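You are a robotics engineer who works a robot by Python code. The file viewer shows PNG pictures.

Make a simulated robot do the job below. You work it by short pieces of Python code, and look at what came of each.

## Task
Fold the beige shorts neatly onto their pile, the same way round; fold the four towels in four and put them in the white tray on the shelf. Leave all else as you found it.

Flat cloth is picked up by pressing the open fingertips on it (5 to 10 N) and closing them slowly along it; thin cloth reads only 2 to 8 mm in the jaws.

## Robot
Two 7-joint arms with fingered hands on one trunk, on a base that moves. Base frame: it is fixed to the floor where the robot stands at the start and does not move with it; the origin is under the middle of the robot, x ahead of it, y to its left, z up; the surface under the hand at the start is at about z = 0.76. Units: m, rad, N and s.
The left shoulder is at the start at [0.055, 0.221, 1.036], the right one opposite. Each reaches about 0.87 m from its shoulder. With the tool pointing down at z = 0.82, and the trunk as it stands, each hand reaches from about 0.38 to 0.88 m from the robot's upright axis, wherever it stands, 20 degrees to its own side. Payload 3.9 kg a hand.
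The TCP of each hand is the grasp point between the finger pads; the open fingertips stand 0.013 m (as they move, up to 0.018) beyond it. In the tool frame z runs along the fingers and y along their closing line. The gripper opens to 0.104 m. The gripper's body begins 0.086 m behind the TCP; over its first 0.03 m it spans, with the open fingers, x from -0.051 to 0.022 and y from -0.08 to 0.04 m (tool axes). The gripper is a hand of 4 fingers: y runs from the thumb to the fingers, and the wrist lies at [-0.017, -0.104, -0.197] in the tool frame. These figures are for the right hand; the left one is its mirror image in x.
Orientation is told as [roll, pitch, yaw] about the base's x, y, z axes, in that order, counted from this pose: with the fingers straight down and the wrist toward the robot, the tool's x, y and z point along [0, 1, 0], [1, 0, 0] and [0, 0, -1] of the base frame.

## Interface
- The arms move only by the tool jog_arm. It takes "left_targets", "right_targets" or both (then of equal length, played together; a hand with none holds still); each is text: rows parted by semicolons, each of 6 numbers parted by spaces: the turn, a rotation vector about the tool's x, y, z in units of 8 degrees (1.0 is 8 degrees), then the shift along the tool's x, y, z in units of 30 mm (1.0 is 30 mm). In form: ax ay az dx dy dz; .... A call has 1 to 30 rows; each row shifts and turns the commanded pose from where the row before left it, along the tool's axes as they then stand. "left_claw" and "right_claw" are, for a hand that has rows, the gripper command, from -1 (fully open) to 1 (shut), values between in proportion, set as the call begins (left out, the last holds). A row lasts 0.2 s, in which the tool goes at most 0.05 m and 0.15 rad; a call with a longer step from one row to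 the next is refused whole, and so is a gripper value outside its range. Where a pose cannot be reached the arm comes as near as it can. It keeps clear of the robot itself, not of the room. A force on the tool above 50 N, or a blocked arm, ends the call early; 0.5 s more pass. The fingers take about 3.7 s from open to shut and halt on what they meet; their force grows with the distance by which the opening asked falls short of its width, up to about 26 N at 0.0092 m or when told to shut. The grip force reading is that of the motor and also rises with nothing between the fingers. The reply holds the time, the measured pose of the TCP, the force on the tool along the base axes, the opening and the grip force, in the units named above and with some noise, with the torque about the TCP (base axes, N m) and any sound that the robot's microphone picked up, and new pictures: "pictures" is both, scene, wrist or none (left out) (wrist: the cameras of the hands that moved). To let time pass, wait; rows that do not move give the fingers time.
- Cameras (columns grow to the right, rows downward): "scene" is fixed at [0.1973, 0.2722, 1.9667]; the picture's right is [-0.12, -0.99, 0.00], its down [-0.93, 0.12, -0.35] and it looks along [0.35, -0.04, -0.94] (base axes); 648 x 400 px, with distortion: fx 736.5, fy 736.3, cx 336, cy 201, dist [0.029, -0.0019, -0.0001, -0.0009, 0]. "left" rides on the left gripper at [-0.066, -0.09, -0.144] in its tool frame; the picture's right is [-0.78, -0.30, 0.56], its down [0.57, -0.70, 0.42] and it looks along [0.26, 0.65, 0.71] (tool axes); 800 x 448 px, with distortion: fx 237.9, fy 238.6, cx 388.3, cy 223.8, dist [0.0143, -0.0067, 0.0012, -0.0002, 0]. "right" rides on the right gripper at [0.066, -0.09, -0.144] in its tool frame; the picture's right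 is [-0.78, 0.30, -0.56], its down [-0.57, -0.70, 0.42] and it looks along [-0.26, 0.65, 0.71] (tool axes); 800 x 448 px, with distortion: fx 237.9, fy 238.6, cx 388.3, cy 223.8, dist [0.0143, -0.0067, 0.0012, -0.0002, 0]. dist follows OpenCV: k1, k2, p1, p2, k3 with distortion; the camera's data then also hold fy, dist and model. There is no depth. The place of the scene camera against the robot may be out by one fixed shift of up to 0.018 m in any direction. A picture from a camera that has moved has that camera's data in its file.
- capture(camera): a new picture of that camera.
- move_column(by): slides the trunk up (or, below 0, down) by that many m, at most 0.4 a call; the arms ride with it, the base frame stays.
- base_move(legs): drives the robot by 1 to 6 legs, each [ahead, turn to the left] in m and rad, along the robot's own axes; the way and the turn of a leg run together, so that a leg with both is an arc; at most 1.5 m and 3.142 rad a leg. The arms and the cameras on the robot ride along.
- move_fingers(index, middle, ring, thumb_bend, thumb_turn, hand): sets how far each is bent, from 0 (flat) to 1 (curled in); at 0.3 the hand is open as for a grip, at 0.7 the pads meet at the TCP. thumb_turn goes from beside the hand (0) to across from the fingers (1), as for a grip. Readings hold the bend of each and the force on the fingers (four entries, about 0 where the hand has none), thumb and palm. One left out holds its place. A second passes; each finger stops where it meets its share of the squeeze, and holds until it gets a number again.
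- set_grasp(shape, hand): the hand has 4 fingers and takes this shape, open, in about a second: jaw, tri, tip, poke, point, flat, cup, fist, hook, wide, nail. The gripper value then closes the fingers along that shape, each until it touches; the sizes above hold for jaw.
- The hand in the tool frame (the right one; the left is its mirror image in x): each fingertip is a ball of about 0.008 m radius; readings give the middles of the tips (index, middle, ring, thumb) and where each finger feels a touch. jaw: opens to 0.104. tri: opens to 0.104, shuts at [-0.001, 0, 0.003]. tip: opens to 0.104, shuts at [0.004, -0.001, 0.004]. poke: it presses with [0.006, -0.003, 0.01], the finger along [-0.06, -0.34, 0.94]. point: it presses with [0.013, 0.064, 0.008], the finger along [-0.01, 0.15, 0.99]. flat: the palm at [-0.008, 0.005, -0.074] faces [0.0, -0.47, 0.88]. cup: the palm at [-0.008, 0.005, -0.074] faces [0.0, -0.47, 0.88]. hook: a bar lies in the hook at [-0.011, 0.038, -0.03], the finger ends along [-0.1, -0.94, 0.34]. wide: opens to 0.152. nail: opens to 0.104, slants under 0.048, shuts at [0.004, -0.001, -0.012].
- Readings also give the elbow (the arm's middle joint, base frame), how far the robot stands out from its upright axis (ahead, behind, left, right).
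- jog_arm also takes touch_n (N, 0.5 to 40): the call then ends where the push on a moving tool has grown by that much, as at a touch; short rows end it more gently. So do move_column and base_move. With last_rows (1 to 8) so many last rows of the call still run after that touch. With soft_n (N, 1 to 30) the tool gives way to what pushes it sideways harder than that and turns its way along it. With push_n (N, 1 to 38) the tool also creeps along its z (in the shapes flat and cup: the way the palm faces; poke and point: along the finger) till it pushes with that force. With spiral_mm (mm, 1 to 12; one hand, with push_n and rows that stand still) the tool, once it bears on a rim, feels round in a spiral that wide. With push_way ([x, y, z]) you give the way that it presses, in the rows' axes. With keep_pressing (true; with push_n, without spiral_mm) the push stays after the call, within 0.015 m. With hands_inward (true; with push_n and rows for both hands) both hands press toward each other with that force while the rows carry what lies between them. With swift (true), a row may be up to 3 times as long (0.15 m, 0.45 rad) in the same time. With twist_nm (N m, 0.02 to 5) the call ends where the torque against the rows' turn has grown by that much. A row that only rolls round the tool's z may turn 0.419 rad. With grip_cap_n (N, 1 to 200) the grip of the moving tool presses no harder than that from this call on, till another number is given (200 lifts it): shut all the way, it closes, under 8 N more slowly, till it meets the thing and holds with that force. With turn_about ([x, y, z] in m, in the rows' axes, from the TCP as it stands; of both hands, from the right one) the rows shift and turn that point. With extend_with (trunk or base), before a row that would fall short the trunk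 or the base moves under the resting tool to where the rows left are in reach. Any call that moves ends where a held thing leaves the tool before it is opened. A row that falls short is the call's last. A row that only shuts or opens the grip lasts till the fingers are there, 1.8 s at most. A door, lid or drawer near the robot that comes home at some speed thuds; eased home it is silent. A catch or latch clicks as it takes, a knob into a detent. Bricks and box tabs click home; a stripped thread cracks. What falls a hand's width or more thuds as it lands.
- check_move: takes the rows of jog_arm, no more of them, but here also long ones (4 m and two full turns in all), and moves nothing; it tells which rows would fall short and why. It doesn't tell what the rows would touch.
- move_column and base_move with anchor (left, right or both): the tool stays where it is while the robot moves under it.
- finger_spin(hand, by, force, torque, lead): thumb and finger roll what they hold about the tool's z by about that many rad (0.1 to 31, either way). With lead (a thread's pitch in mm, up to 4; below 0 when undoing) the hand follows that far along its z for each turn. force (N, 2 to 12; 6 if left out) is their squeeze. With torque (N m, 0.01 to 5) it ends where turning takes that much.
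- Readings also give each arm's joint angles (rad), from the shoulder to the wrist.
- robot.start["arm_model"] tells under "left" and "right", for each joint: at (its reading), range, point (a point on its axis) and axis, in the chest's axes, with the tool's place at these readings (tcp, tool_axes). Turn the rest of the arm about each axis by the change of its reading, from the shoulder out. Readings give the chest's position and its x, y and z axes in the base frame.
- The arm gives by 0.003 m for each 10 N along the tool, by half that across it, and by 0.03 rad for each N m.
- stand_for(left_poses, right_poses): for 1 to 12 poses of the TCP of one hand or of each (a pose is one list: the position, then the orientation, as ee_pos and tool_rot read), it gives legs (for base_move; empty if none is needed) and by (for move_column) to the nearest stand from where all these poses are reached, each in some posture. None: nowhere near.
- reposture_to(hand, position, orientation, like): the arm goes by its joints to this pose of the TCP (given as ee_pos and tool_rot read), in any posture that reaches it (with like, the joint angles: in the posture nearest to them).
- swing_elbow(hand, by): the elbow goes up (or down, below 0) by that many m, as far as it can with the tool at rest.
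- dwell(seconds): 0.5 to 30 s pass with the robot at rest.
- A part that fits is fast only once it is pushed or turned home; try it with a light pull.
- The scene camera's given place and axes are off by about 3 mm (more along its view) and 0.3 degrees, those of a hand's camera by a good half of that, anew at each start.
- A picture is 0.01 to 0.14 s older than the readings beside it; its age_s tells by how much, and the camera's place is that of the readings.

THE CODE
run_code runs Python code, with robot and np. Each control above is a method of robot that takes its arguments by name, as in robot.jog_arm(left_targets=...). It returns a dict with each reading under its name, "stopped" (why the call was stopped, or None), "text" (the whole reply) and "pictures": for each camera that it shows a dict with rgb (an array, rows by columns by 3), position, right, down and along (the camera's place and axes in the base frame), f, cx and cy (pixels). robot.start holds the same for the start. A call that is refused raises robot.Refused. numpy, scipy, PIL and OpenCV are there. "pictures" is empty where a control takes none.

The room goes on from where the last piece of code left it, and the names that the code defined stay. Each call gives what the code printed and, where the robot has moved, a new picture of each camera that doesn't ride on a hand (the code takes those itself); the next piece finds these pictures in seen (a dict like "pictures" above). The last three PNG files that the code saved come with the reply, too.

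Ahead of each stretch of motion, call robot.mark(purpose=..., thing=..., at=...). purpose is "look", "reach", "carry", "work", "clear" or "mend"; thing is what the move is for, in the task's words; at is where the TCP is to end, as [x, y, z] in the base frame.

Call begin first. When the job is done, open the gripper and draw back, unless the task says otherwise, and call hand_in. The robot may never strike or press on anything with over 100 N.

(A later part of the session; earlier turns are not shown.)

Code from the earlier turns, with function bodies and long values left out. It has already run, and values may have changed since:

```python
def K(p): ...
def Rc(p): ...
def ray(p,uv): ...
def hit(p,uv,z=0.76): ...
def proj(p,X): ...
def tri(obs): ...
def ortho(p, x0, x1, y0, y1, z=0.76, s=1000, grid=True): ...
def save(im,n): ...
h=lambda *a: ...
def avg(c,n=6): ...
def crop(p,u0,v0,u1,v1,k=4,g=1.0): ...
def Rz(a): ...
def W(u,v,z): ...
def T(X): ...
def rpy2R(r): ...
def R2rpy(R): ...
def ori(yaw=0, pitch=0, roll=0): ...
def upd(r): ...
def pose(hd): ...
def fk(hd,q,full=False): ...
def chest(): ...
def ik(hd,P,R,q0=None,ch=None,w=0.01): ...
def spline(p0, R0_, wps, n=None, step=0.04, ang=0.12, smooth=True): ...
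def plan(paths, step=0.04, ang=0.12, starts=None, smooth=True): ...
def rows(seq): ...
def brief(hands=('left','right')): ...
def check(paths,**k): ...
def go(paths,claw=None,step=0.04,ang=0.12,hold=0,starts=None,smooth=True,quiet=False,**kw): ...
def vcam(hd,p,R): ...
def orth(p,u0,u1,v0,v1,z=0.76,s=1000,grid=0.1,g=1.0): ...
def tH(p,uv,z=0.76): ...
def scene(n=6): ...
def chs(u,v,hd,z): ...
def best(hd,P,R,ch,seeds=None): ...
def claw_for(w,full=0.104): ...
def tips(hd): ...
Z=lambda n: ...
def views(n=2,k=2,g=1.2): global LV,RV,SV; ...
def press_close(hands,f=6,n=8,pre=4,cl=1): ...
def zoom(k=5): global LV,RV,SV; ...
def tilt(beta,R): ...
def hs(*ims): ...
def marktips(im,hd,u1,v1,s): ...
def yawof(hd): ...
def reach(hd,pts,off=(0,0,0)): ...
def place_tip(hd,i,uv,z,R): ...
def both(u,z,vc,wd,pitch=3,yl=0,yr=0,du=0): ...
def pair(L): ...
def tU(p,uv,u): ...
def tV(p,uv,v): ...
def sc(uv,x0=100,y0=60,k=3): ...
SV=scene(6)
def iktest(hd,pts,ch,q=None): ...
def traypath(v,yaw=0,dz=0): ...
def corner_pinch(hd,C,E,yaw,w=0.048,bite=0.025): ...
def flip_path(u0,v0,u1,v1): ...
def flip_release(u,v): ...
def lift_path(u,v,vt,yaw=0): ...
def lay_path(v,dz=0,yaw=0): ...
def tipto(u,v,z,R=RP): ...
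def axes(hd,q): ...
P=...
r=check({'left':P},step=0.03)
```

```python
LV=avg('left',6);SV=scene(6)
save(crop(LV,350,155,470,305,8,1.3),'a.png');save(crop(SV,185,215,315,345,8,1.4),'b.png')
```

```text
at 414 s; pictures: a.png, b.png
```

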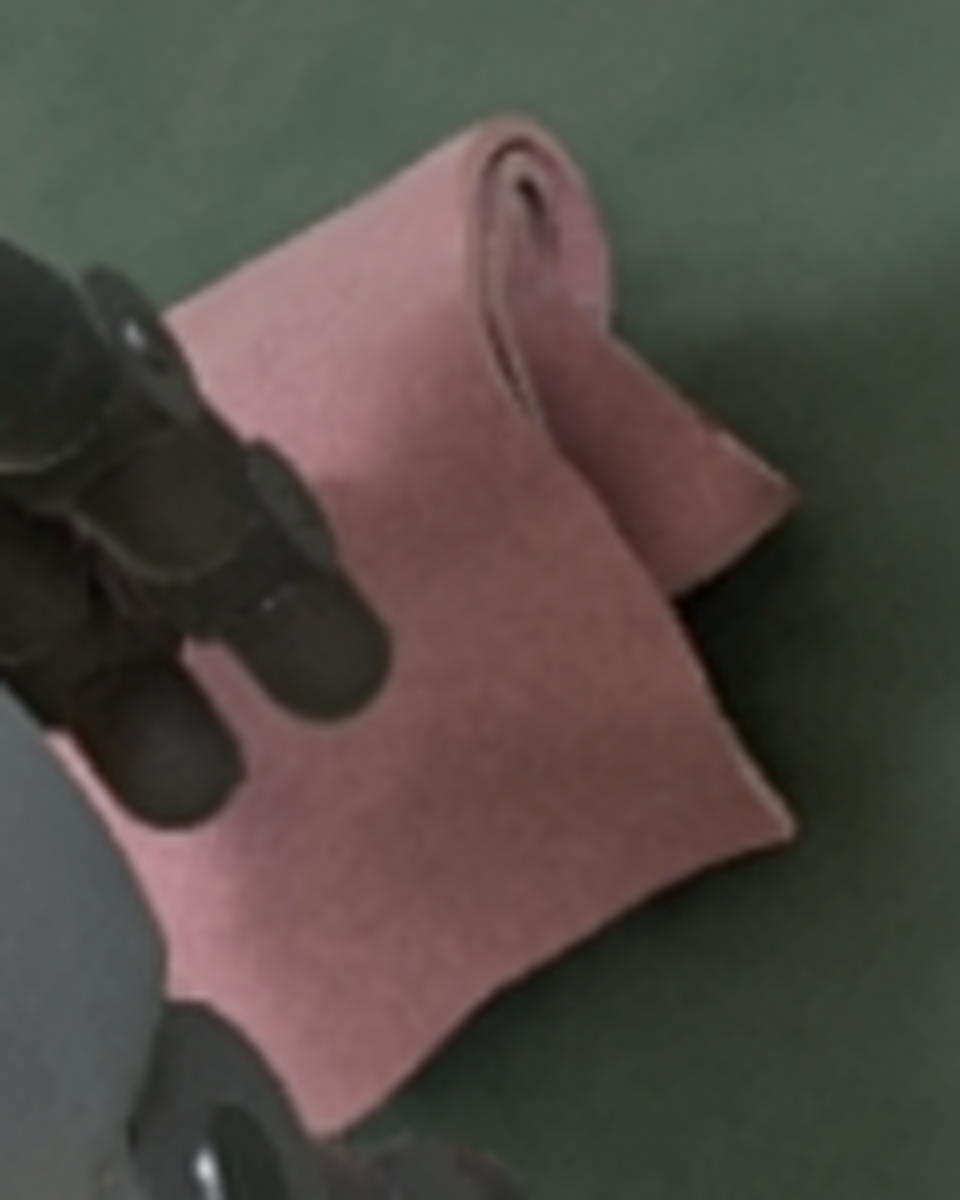

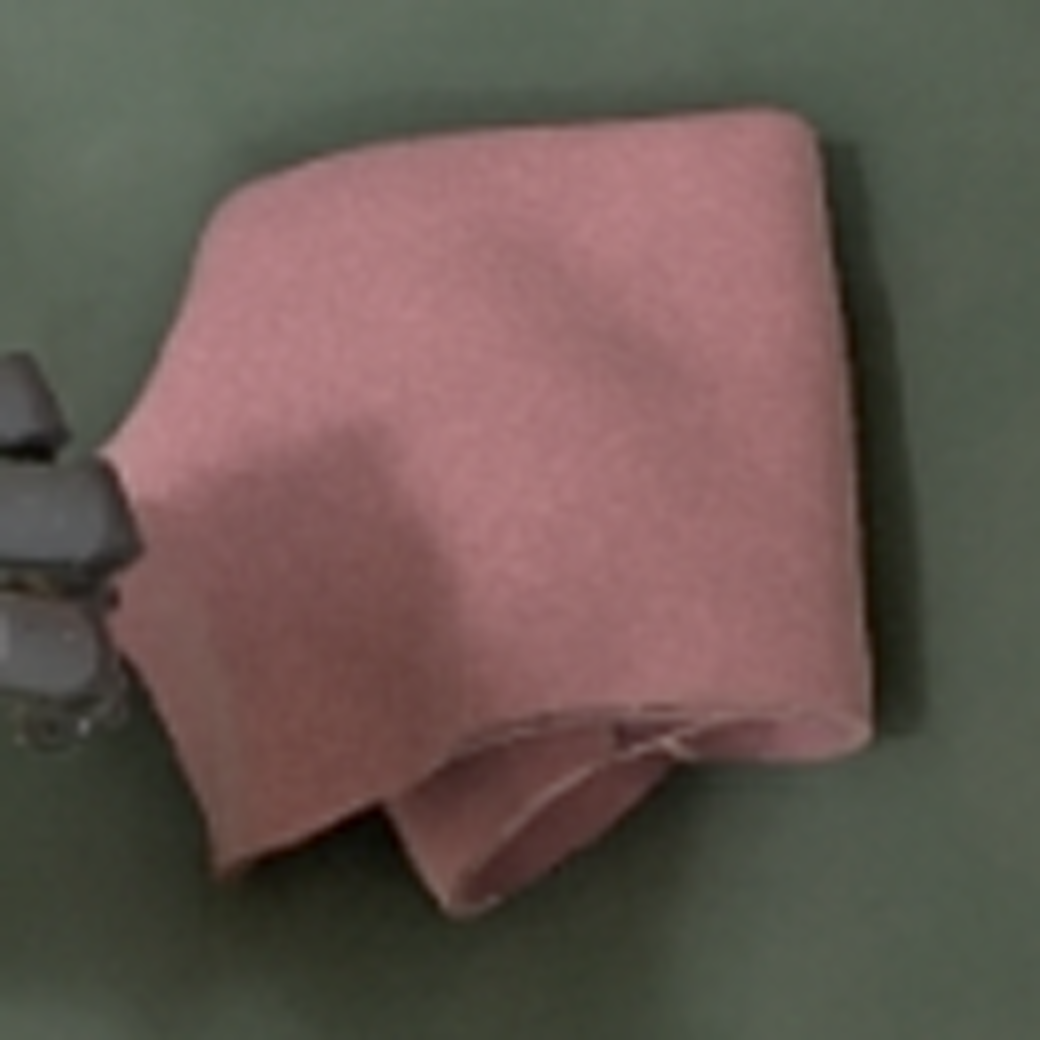

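```python
X,e=tri([(LV,sc((795,830),350,155,8)),(SV,sc((222,880),185,215,8))]);C=T(X);print(C.round(4),e)
X,e=tri([(LV,sc((797,490),350,155,8)),(SV,sc((455,912),185,215,8))]);print(T(X).round(4),e)
X,e=tri([(LV,sc((680,600),350,155,8)),(SV,sc((385,800),185,215,8))]);print(T(X).round(4),e)
X,e=tri([(LV,sc((510,120),350,155,8)),(SV,sc((868,725),185,215,8))]);print(T(X).round(4),e)
for z in (0.765,0.78,0.79): print(z,tH(LV,sc((325,1138),350,155,8),z).round(3),tH(SV,sc((100,600),185,215,8),z).round(3))
```

```text
[0.5166 0.3969 0.7641] [0.0007606885170563771, 0.0007606885170561574]
[0.4972 0.3511 0.7733] [0.0006302405697632479, 0.0006302405697634727]
[0.5208 0.3603 0.7748] [0.002492491622634654, 0.002492491622634754]
[0.5149 0.2616 0.7872] [0.0020543506952064843, 0.002054350695206481]
0.765 [0.599 0.413 0.765] [0.581 0.411 0.765]
0.78 [0.59 0.42 0.78] [0.577 0.409 0.78 ]
0.79 [0.584 0.425 0.79 ] [0.574 0.408 0.79 ]
at 414 s; pictures: none, as the robot has not moved
```

```python
E=np.array([0.5208,0.3603,0.77])
uv=corner_pinch('left',C,E,0,w=0.042,bite=0.02);print(uv)
robot.mark(purpose='mend',thing='pink towel',at=list(W(uv[0],uv[1],0.775)))
P=[(W(0.53,0.41,0.845),ori(-35,3)),(W(uv[0],uv[1]+0.003,0.81),ori(-3,3)),(W(uv[0],uv[1],0.779),ori(0,3))]
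r=check({'left':P},step=0.025)
if 'every row' in r['text']:
    go({'left':P},step=0.025,ang=0.14,claw={'left':claw_for(0.042)})
    LV=avg('left',3);save(crop(LV,300,130,560,380,4,1.3),'a.png');print(tips('left').round(3))
```

```text
[0.5404 0.377 ]
13 rows: every row is in reach
left fingertips at the last pose, as now bent (base frame): [[0.527, 0.426, 0.776], [0.525, 0.447, 0.776], [0.524, 0.468, 0.779], [0.465, 0.43, 0.774]]
left T [0.5414 0.3764 0.784 ] rpy [-0.2 -3.6 -0.1] F [-0.1, 0.8, 8.9] w 0.0432 gf 0.0 elb [0.08 0.39 1.02]
t 416.7 stopped None chest [0.1201 0.123  1.2876]
[[0.57  0.368 0.782]
 [0.571 0.388 0.783]
 [0.571 0.409 0.784]
 [0.512 0.376 0.779]]
at 417 s; pictures: scene, a.png
```

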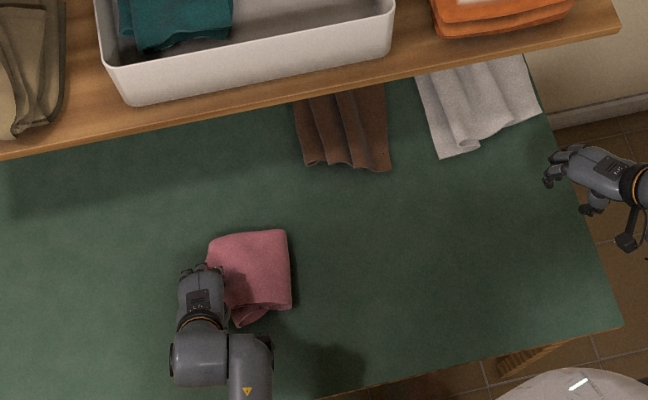

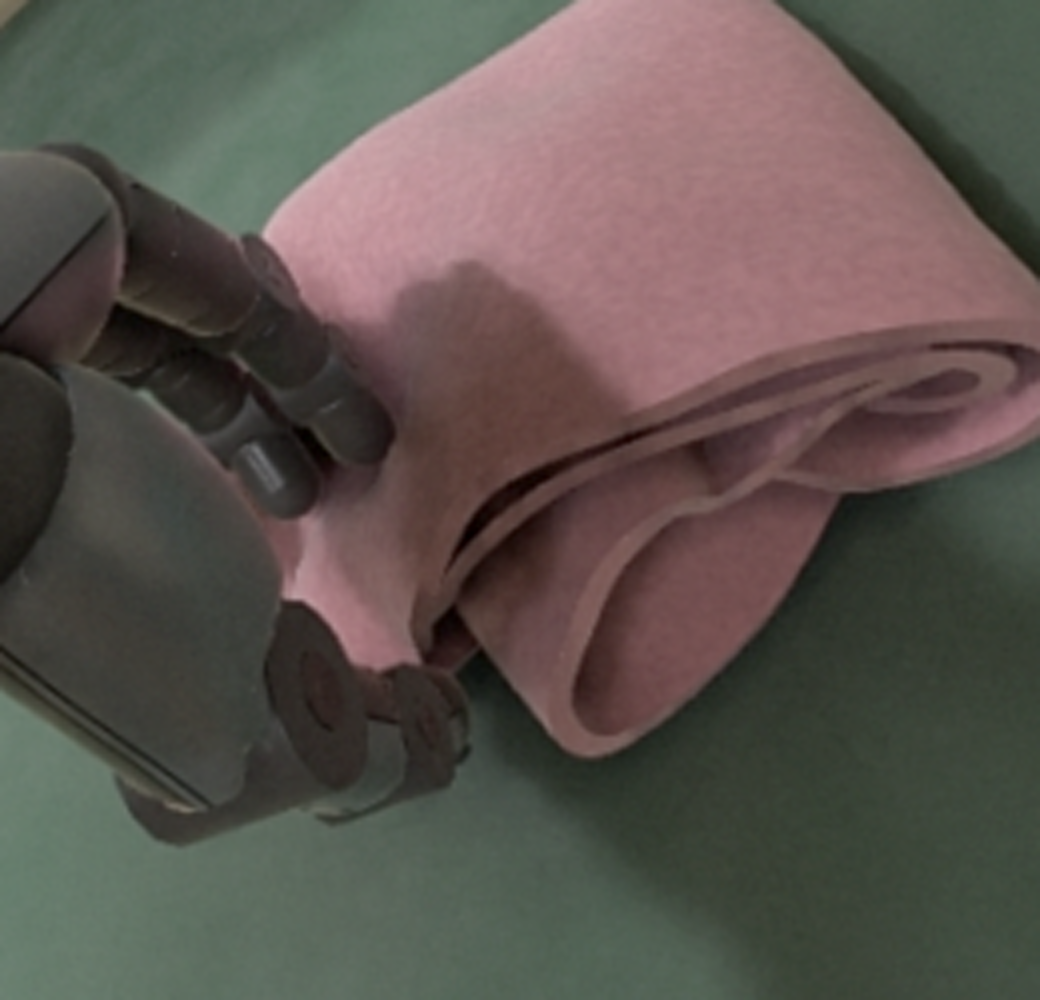

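```python
go({'left':[(W(0.544,0.378,0.796),ori(0,1)),(W(0.553,0.381,0.795),ori(0,-3)),(W(0.554,0.381,0.785),ori(0,-5))]},step=0.01)
LV=avg('left',3);save(crop(LV,300,130,560,380,4,1.3),'a.png');print(tips('left').round(3))
press_close(['left'],f=5,n=6,pre=3)
LV=avg('left',3);save(crop(LV,300,130,560,380,4,1.3),'b.png')
```

```text
left T [0.5533 0.3803 0.7859] rpy [0.2 5.1 0.1] F [-2.5, -1.7, 12.2] w 0.0415 gf 0.0 elb [0.12 0.41 1.01]
t 418.1 stopped None chest [0.119  0.1224 1.2879]
[[0.577 0.372 0.78 ]
 [0.582 0.392 0.779]
 [0.582 0.413 0.782]
 [0.523 0.38  0.785]]
left T [0.5519 0.3811 0.7887] rpy [0.2 5.4 0.1] F [-4.4, -1.4, 7.1] w 0.0418 gf 0.0 elb [0.12 0.41 1.01]
t 419.2 stopped None chest [0.1195 0.1231 1.2876]
left T [0.5542 0.382  0.7873] rpy [0.4 5.5 0.3] F [0.9, 0.4, 4.5] w 0.0049 gf 26.0 elb [0.12 0.41 1.01]
t 422.7 stopped None chest [0.1208 0.1234 1.2878]
left [[0.571, 0.374, 0.783], [0.563, 0.393, 0.781], [0.559, 0.413, 0.785], [0.547, 0.382, 0.786]]
at 423 s; pictures: scene, a.png, b.png
```

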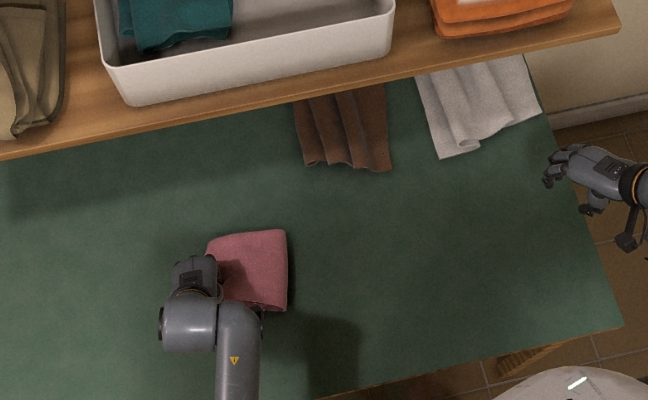

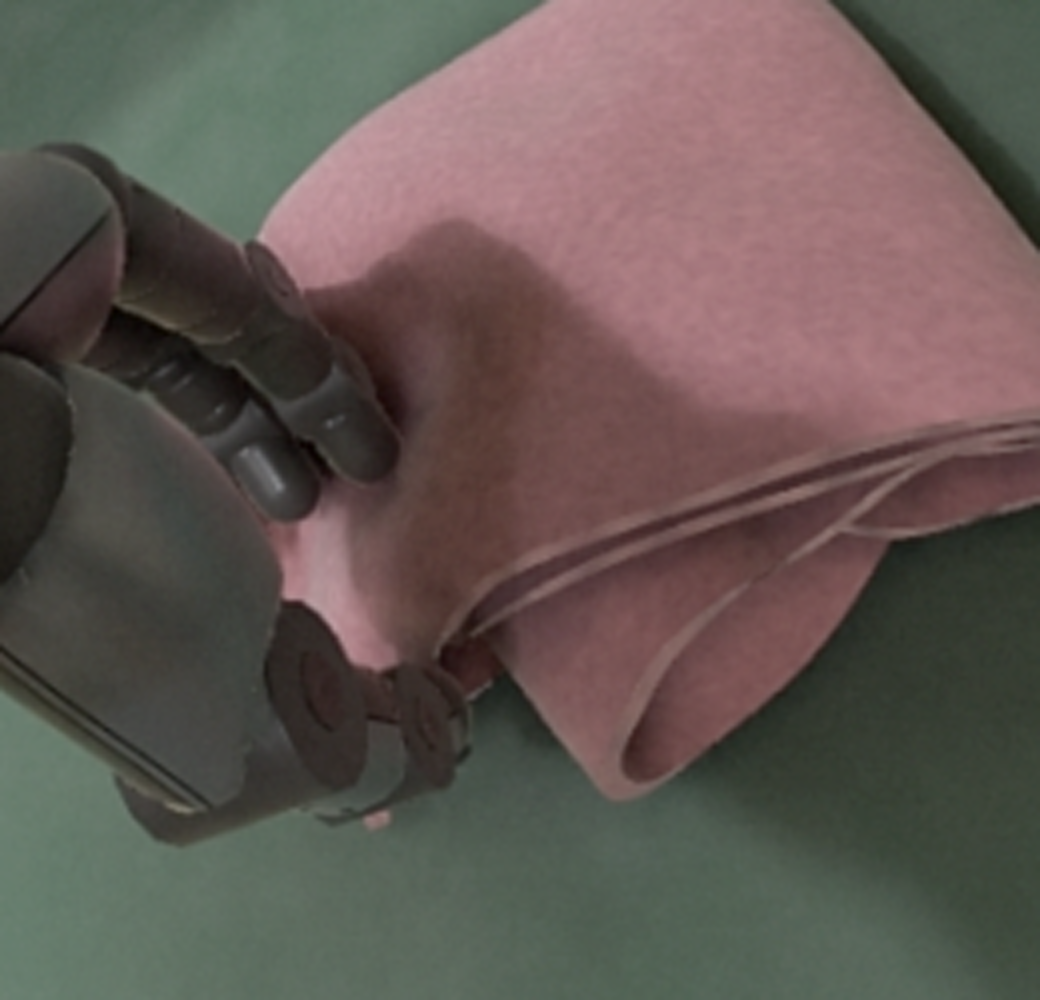

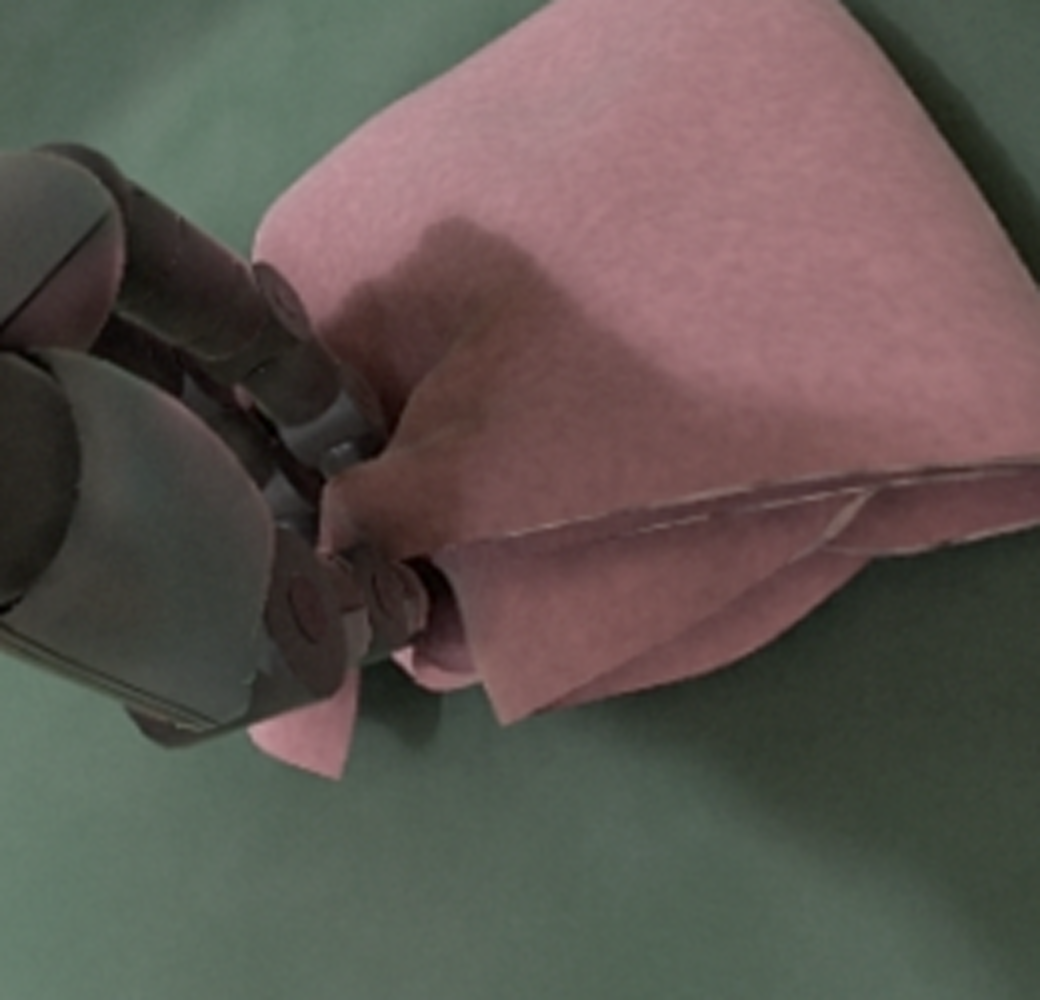

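```python
robot.mark(purpose='mend',thing='pink towel',at=list(W(0.56,0.20,1.02)))
P=[(W(0.554,0.375,0.83),ori(-2,-2)),(W(0.555,0.32,0.92),ori(-12,4)),(W(0.56,0.22,1.02),ori(-25,10))]
r=check({'left':P},step=0.03)
if 'every row' in r['text']:
    go({'left':P},step=0.03)
    views(2,2,1.2); save(crop(SV,100,100,450,380,3,1.2),'c.png')
```

```text
10 rows: every row is in reach
left fingertips at the last pose, as now bent (base frame): [[0.545, 0.266, 1.018], [0.544, 0.287, 1.015], [0.547, 0.306, 1.018], [0.524, 0.282, 1.015]]
left T [0.5589 0.2202 1.0176] rpy [ -0.3  -9.7 -25.2] F [0.0, 0.2, -1.1] w 0.0035 gf 26.3 elb [0.18 0.41 1.  ]
t 425.1 stopped None chest [0.1218 0.1233 1.2878]
at 426 s; pictures: scene, a.png, b.png, c.png
```

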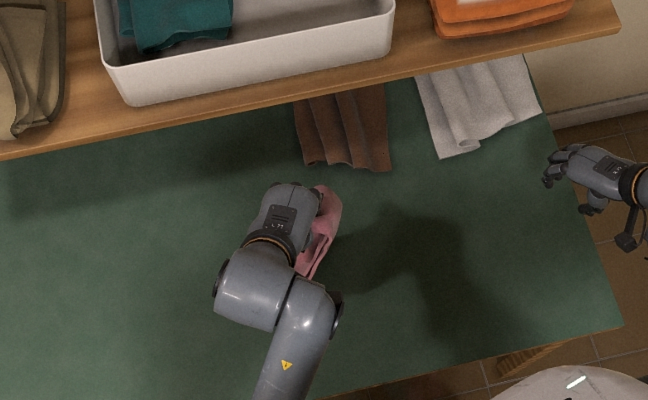

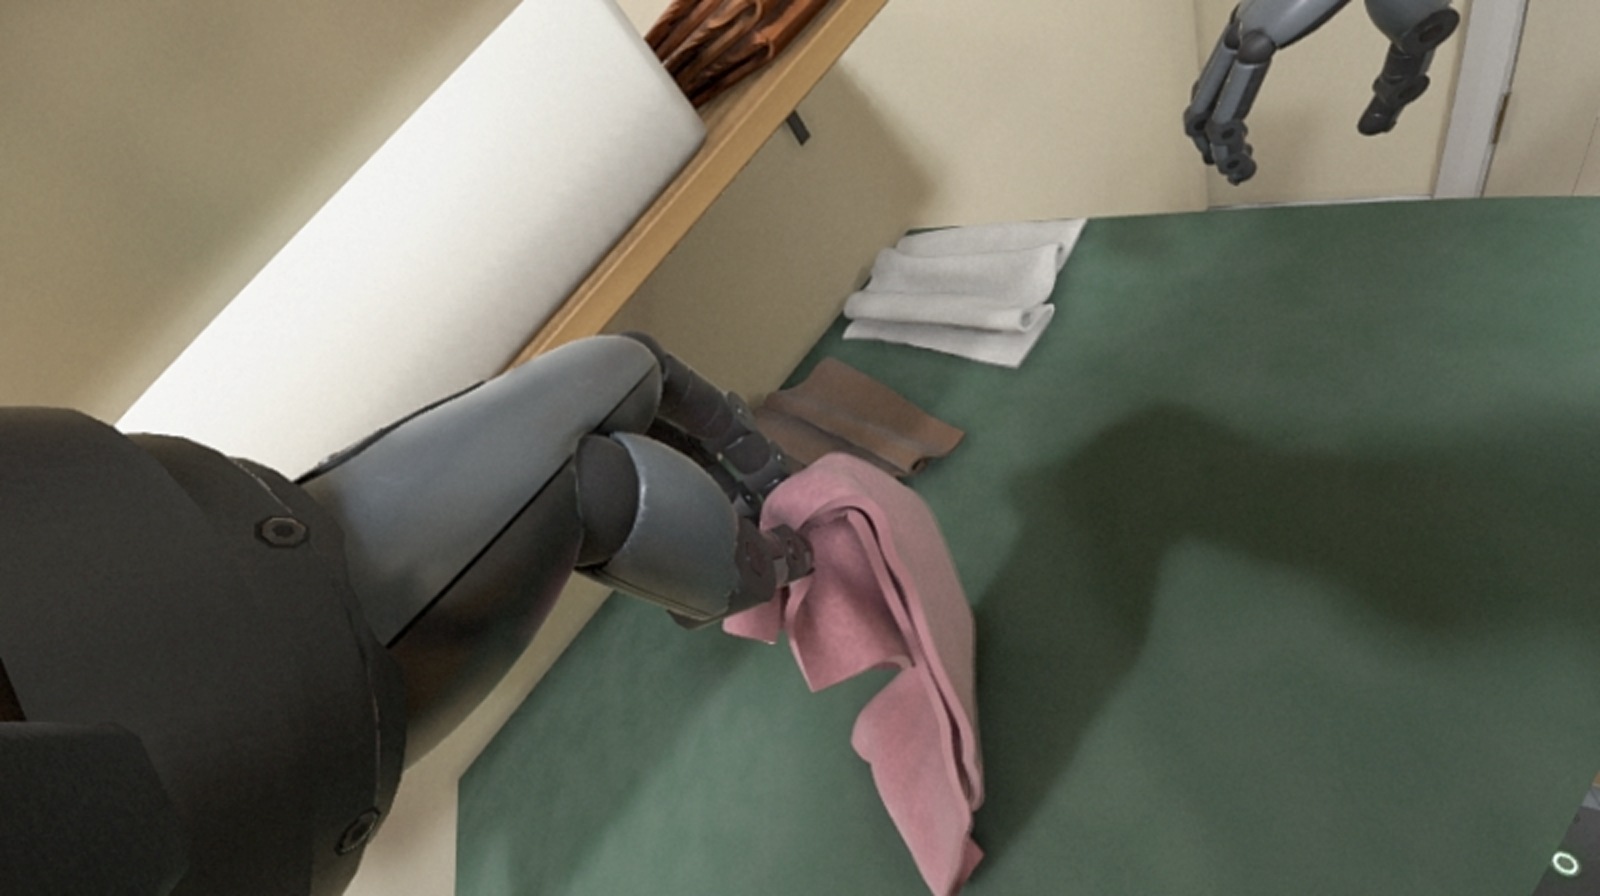

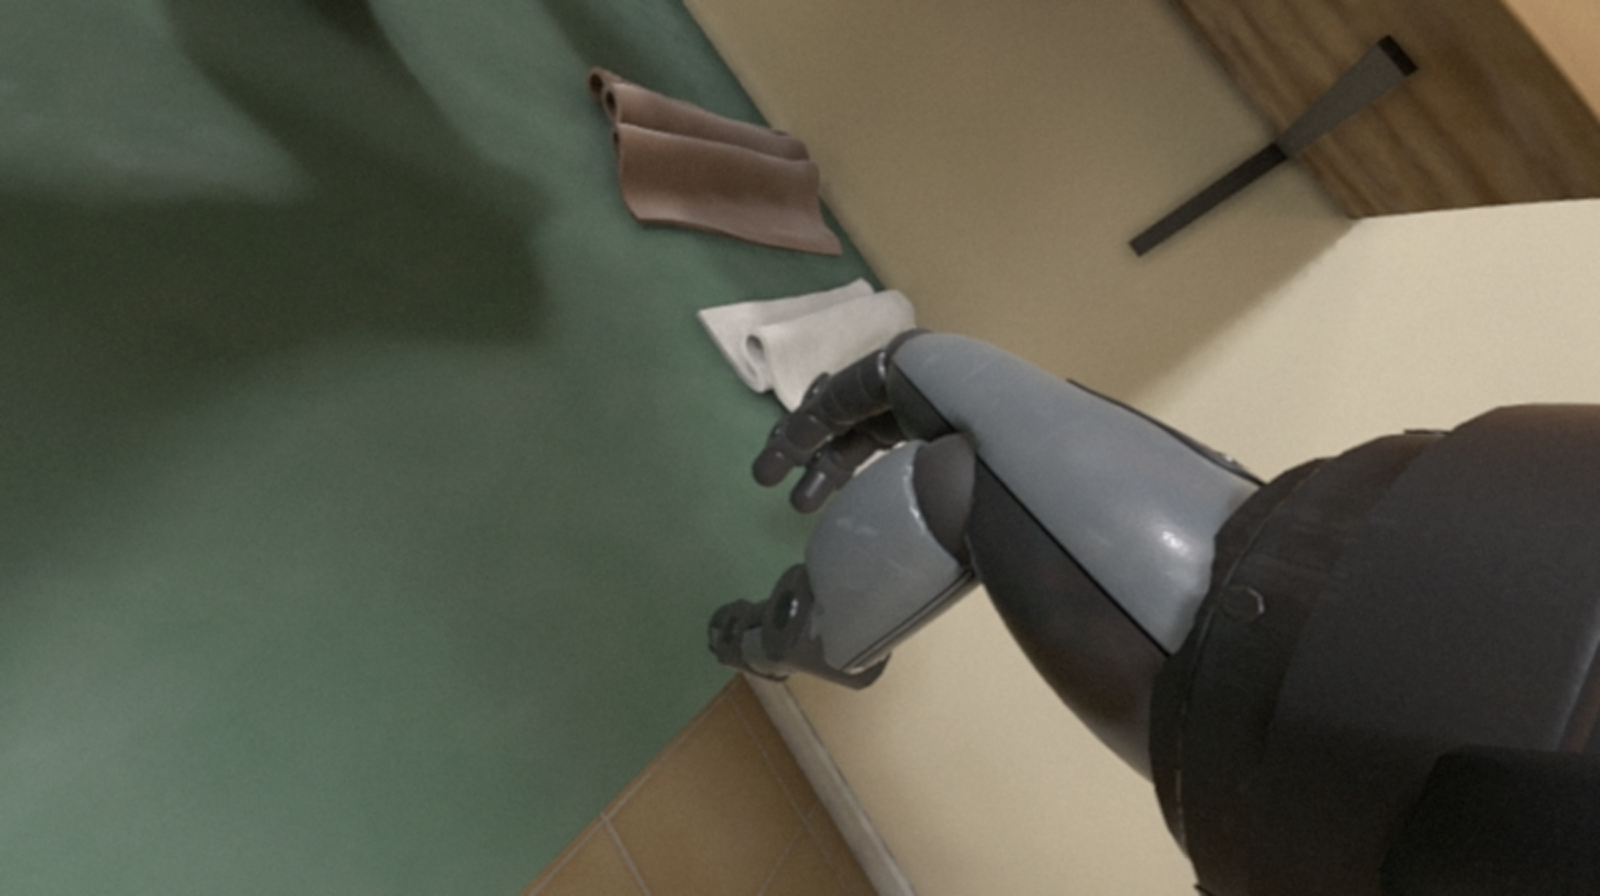

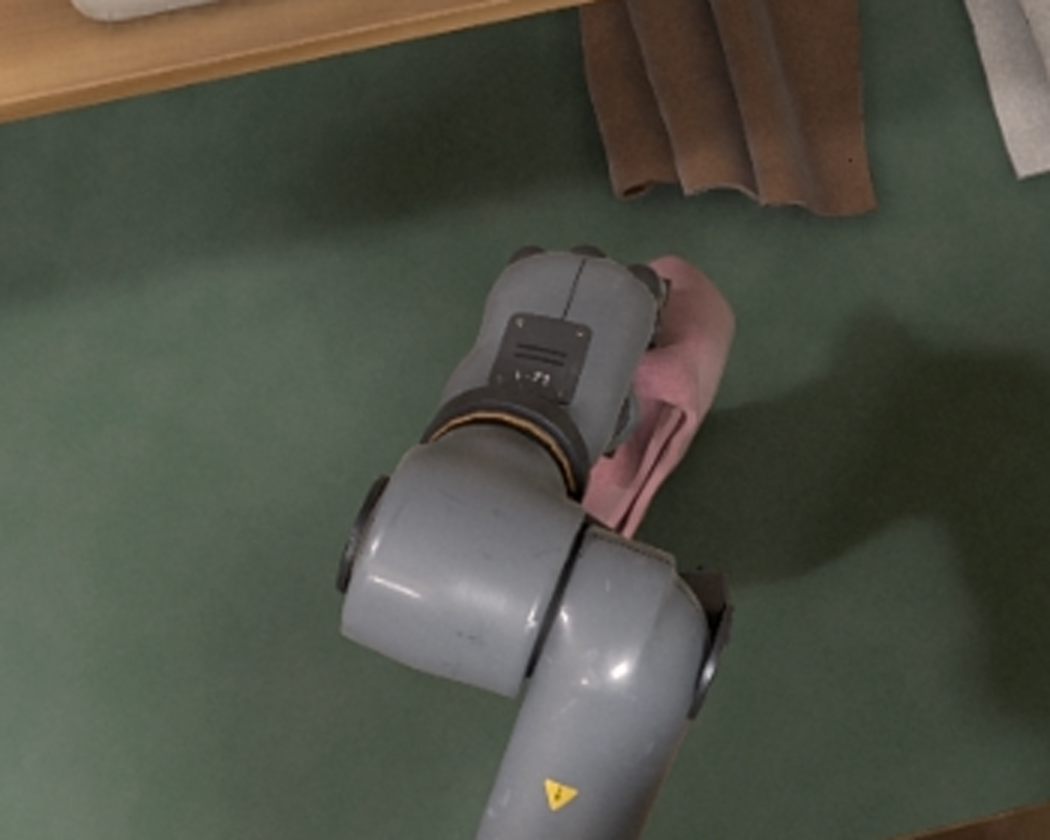

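```python
P=[(W(0.575,0.13,1.10),ori(-35,14)),(W(0.585,0.10,1.19),ori(-40,22))]
r=check({'left':P},step=0.035)
if 'every row' in r['text']:
    go({'left':P},step=0.035)
    views(2,2,1.2); save(crop(SV,180,60,530,340,3,1.2),'c.png')
```

```text
7 rows: every row is in reach
left fingertips at the last pose, as now bent (base frame): [[0.579, 0.147, 1.194], [0.585, 0.166, 1.189], [0.591, 0.184, 1.192], [0.565, 0.164, 1.187]]
left T [0.5838 0.1001 1.1906] rpy [  0.1 -22.4 -40.2] F [0.2, 0.5, -1.0] w 0.0032 gf 26.1 elb [0.35 0.39 1.05]
t 428.1 stopped None chest [0.1214 0.1238 1.2881]
at 429 s; pictures: scene, a.png, b.png, c.png
```

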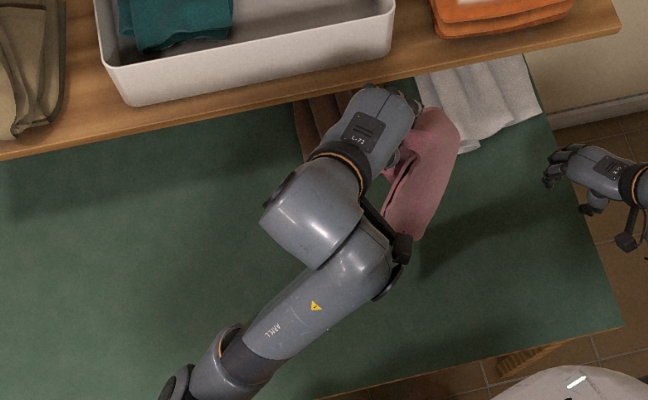

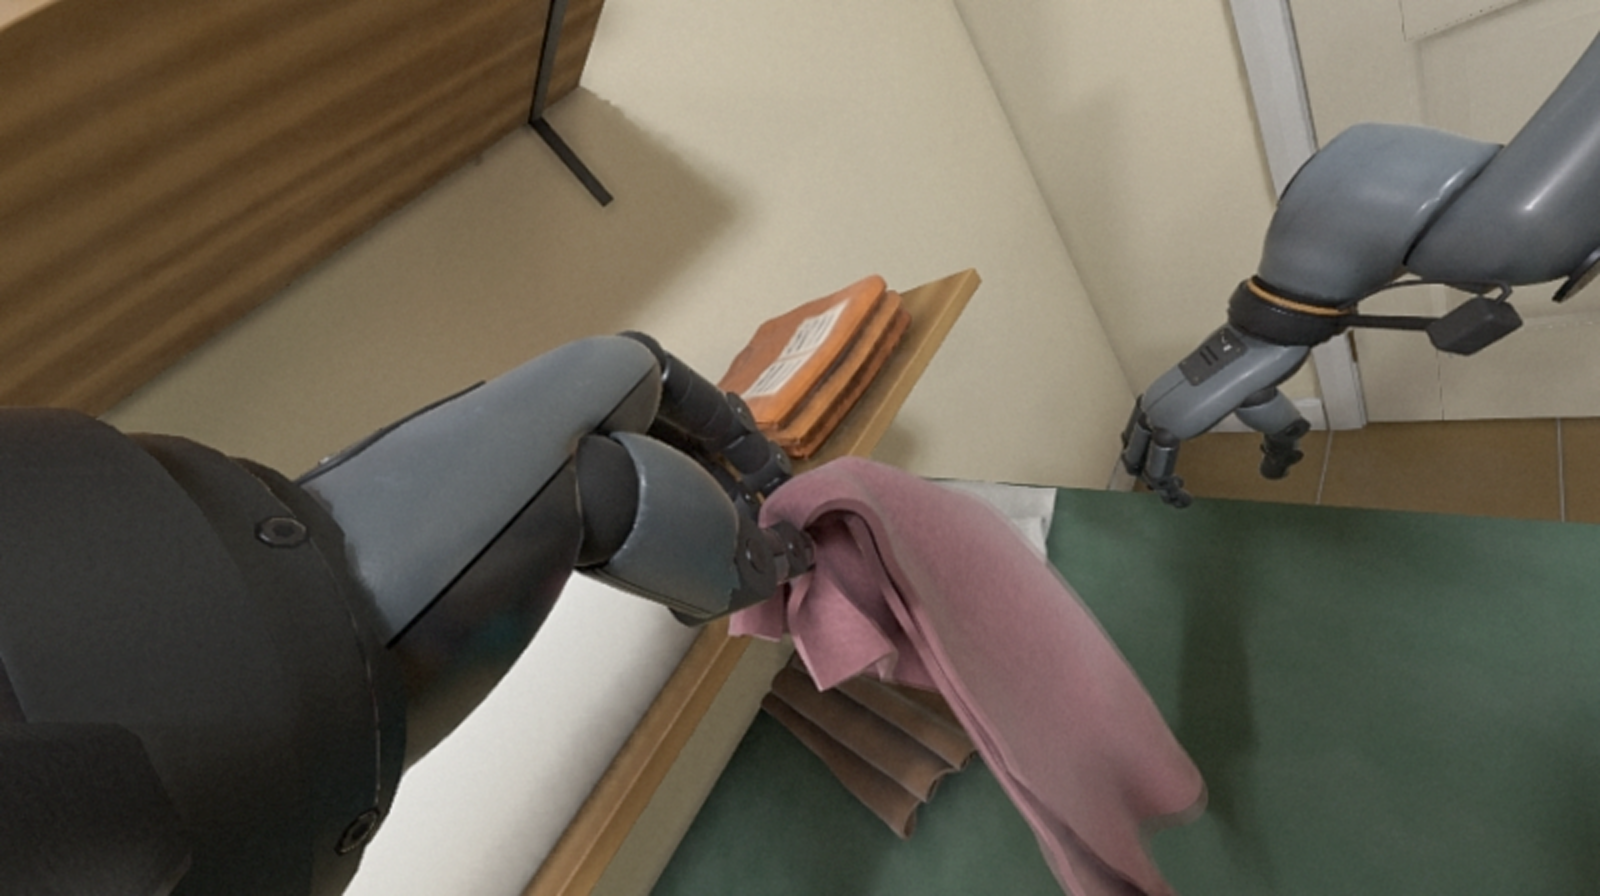

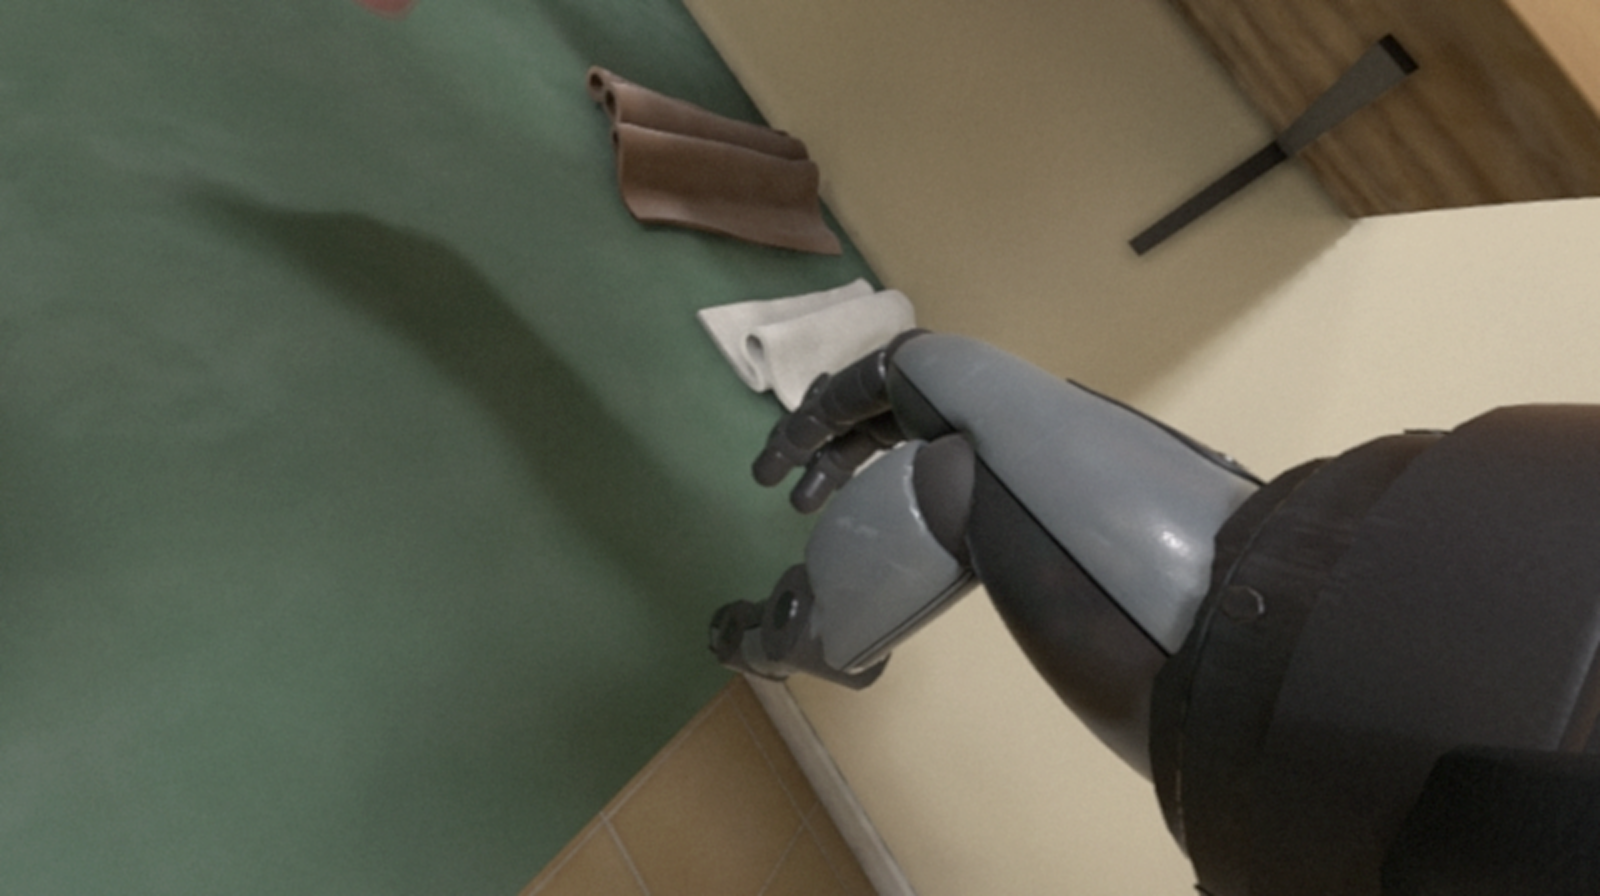

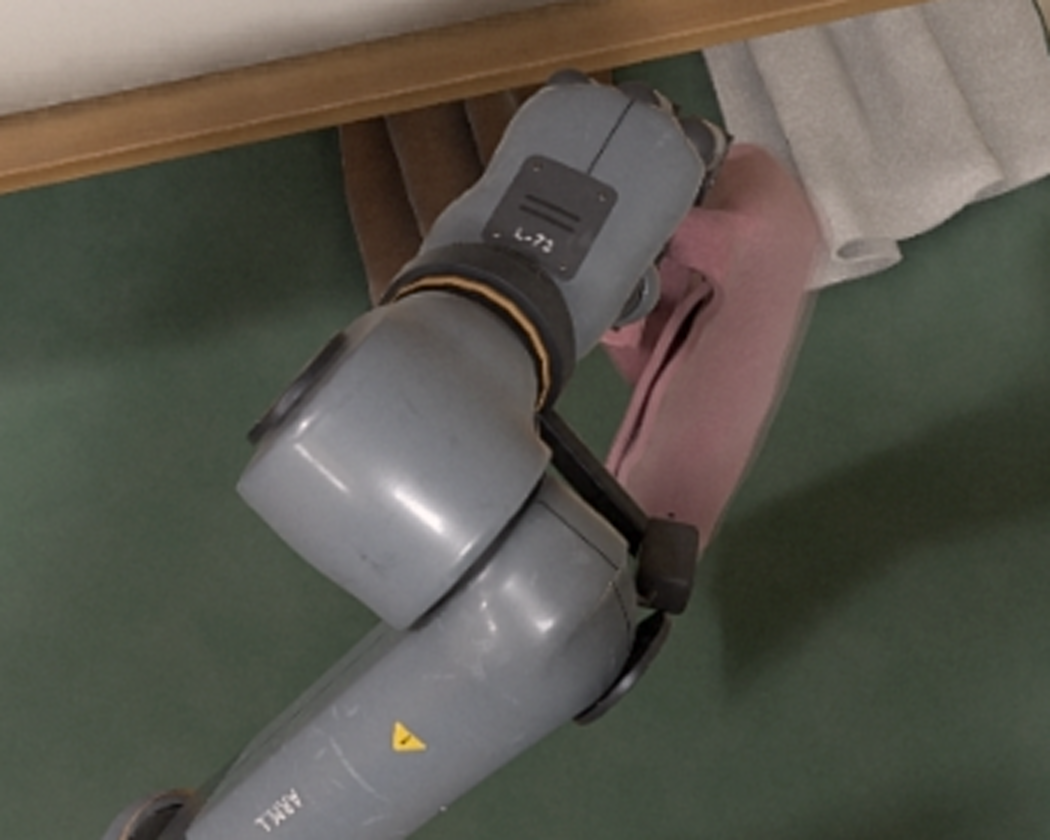

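```python
robot.mark(purpose='mend',thing='pink towel',at=list(W(0.555,0.40,0.80)))
P=[(W(0.58,0.10,1.13),ori(-24,14)),(W(0.57,0.16,1.03),ori(-12,6)),(W(0.56,0.25,0.93),ori(-4,3)),(W(0.555,0.335,0.85),ori(0,2)),(W(0.555,0.40,0.80),ori(0,0))]
r=check({'left':P},step=0.03)
if 'every row' in r['text']:
    go({'left':P},step=0.03)
    views(2,2,1.2); save(orth(SV,0.40,0.75,-0.08,0.55,0.77,1800,0.05,1.3),'c.png')
```

```text
18 rows: every row is in reach
left fingertips at the last pose, as now bent (base frame): [[0.526, 0.452, 0.797], [0.515, 0.47, 0.795], [0.51, 0.489, 0.8], [0.503, 0.455, 0.799]]
left T [0.5544 0.4012 0.8009] rpy [ 0.2 -0.1  0.2] F [0.1, -0.2, -0.6] w 0.0023 gf 25.1 elb [0.13 0.52 1.06]
t 433.1 stopped None chest [0.1214 0.1236 1.2884]
at 433 s; pictures: scene, a.png, b.png, c.png
```

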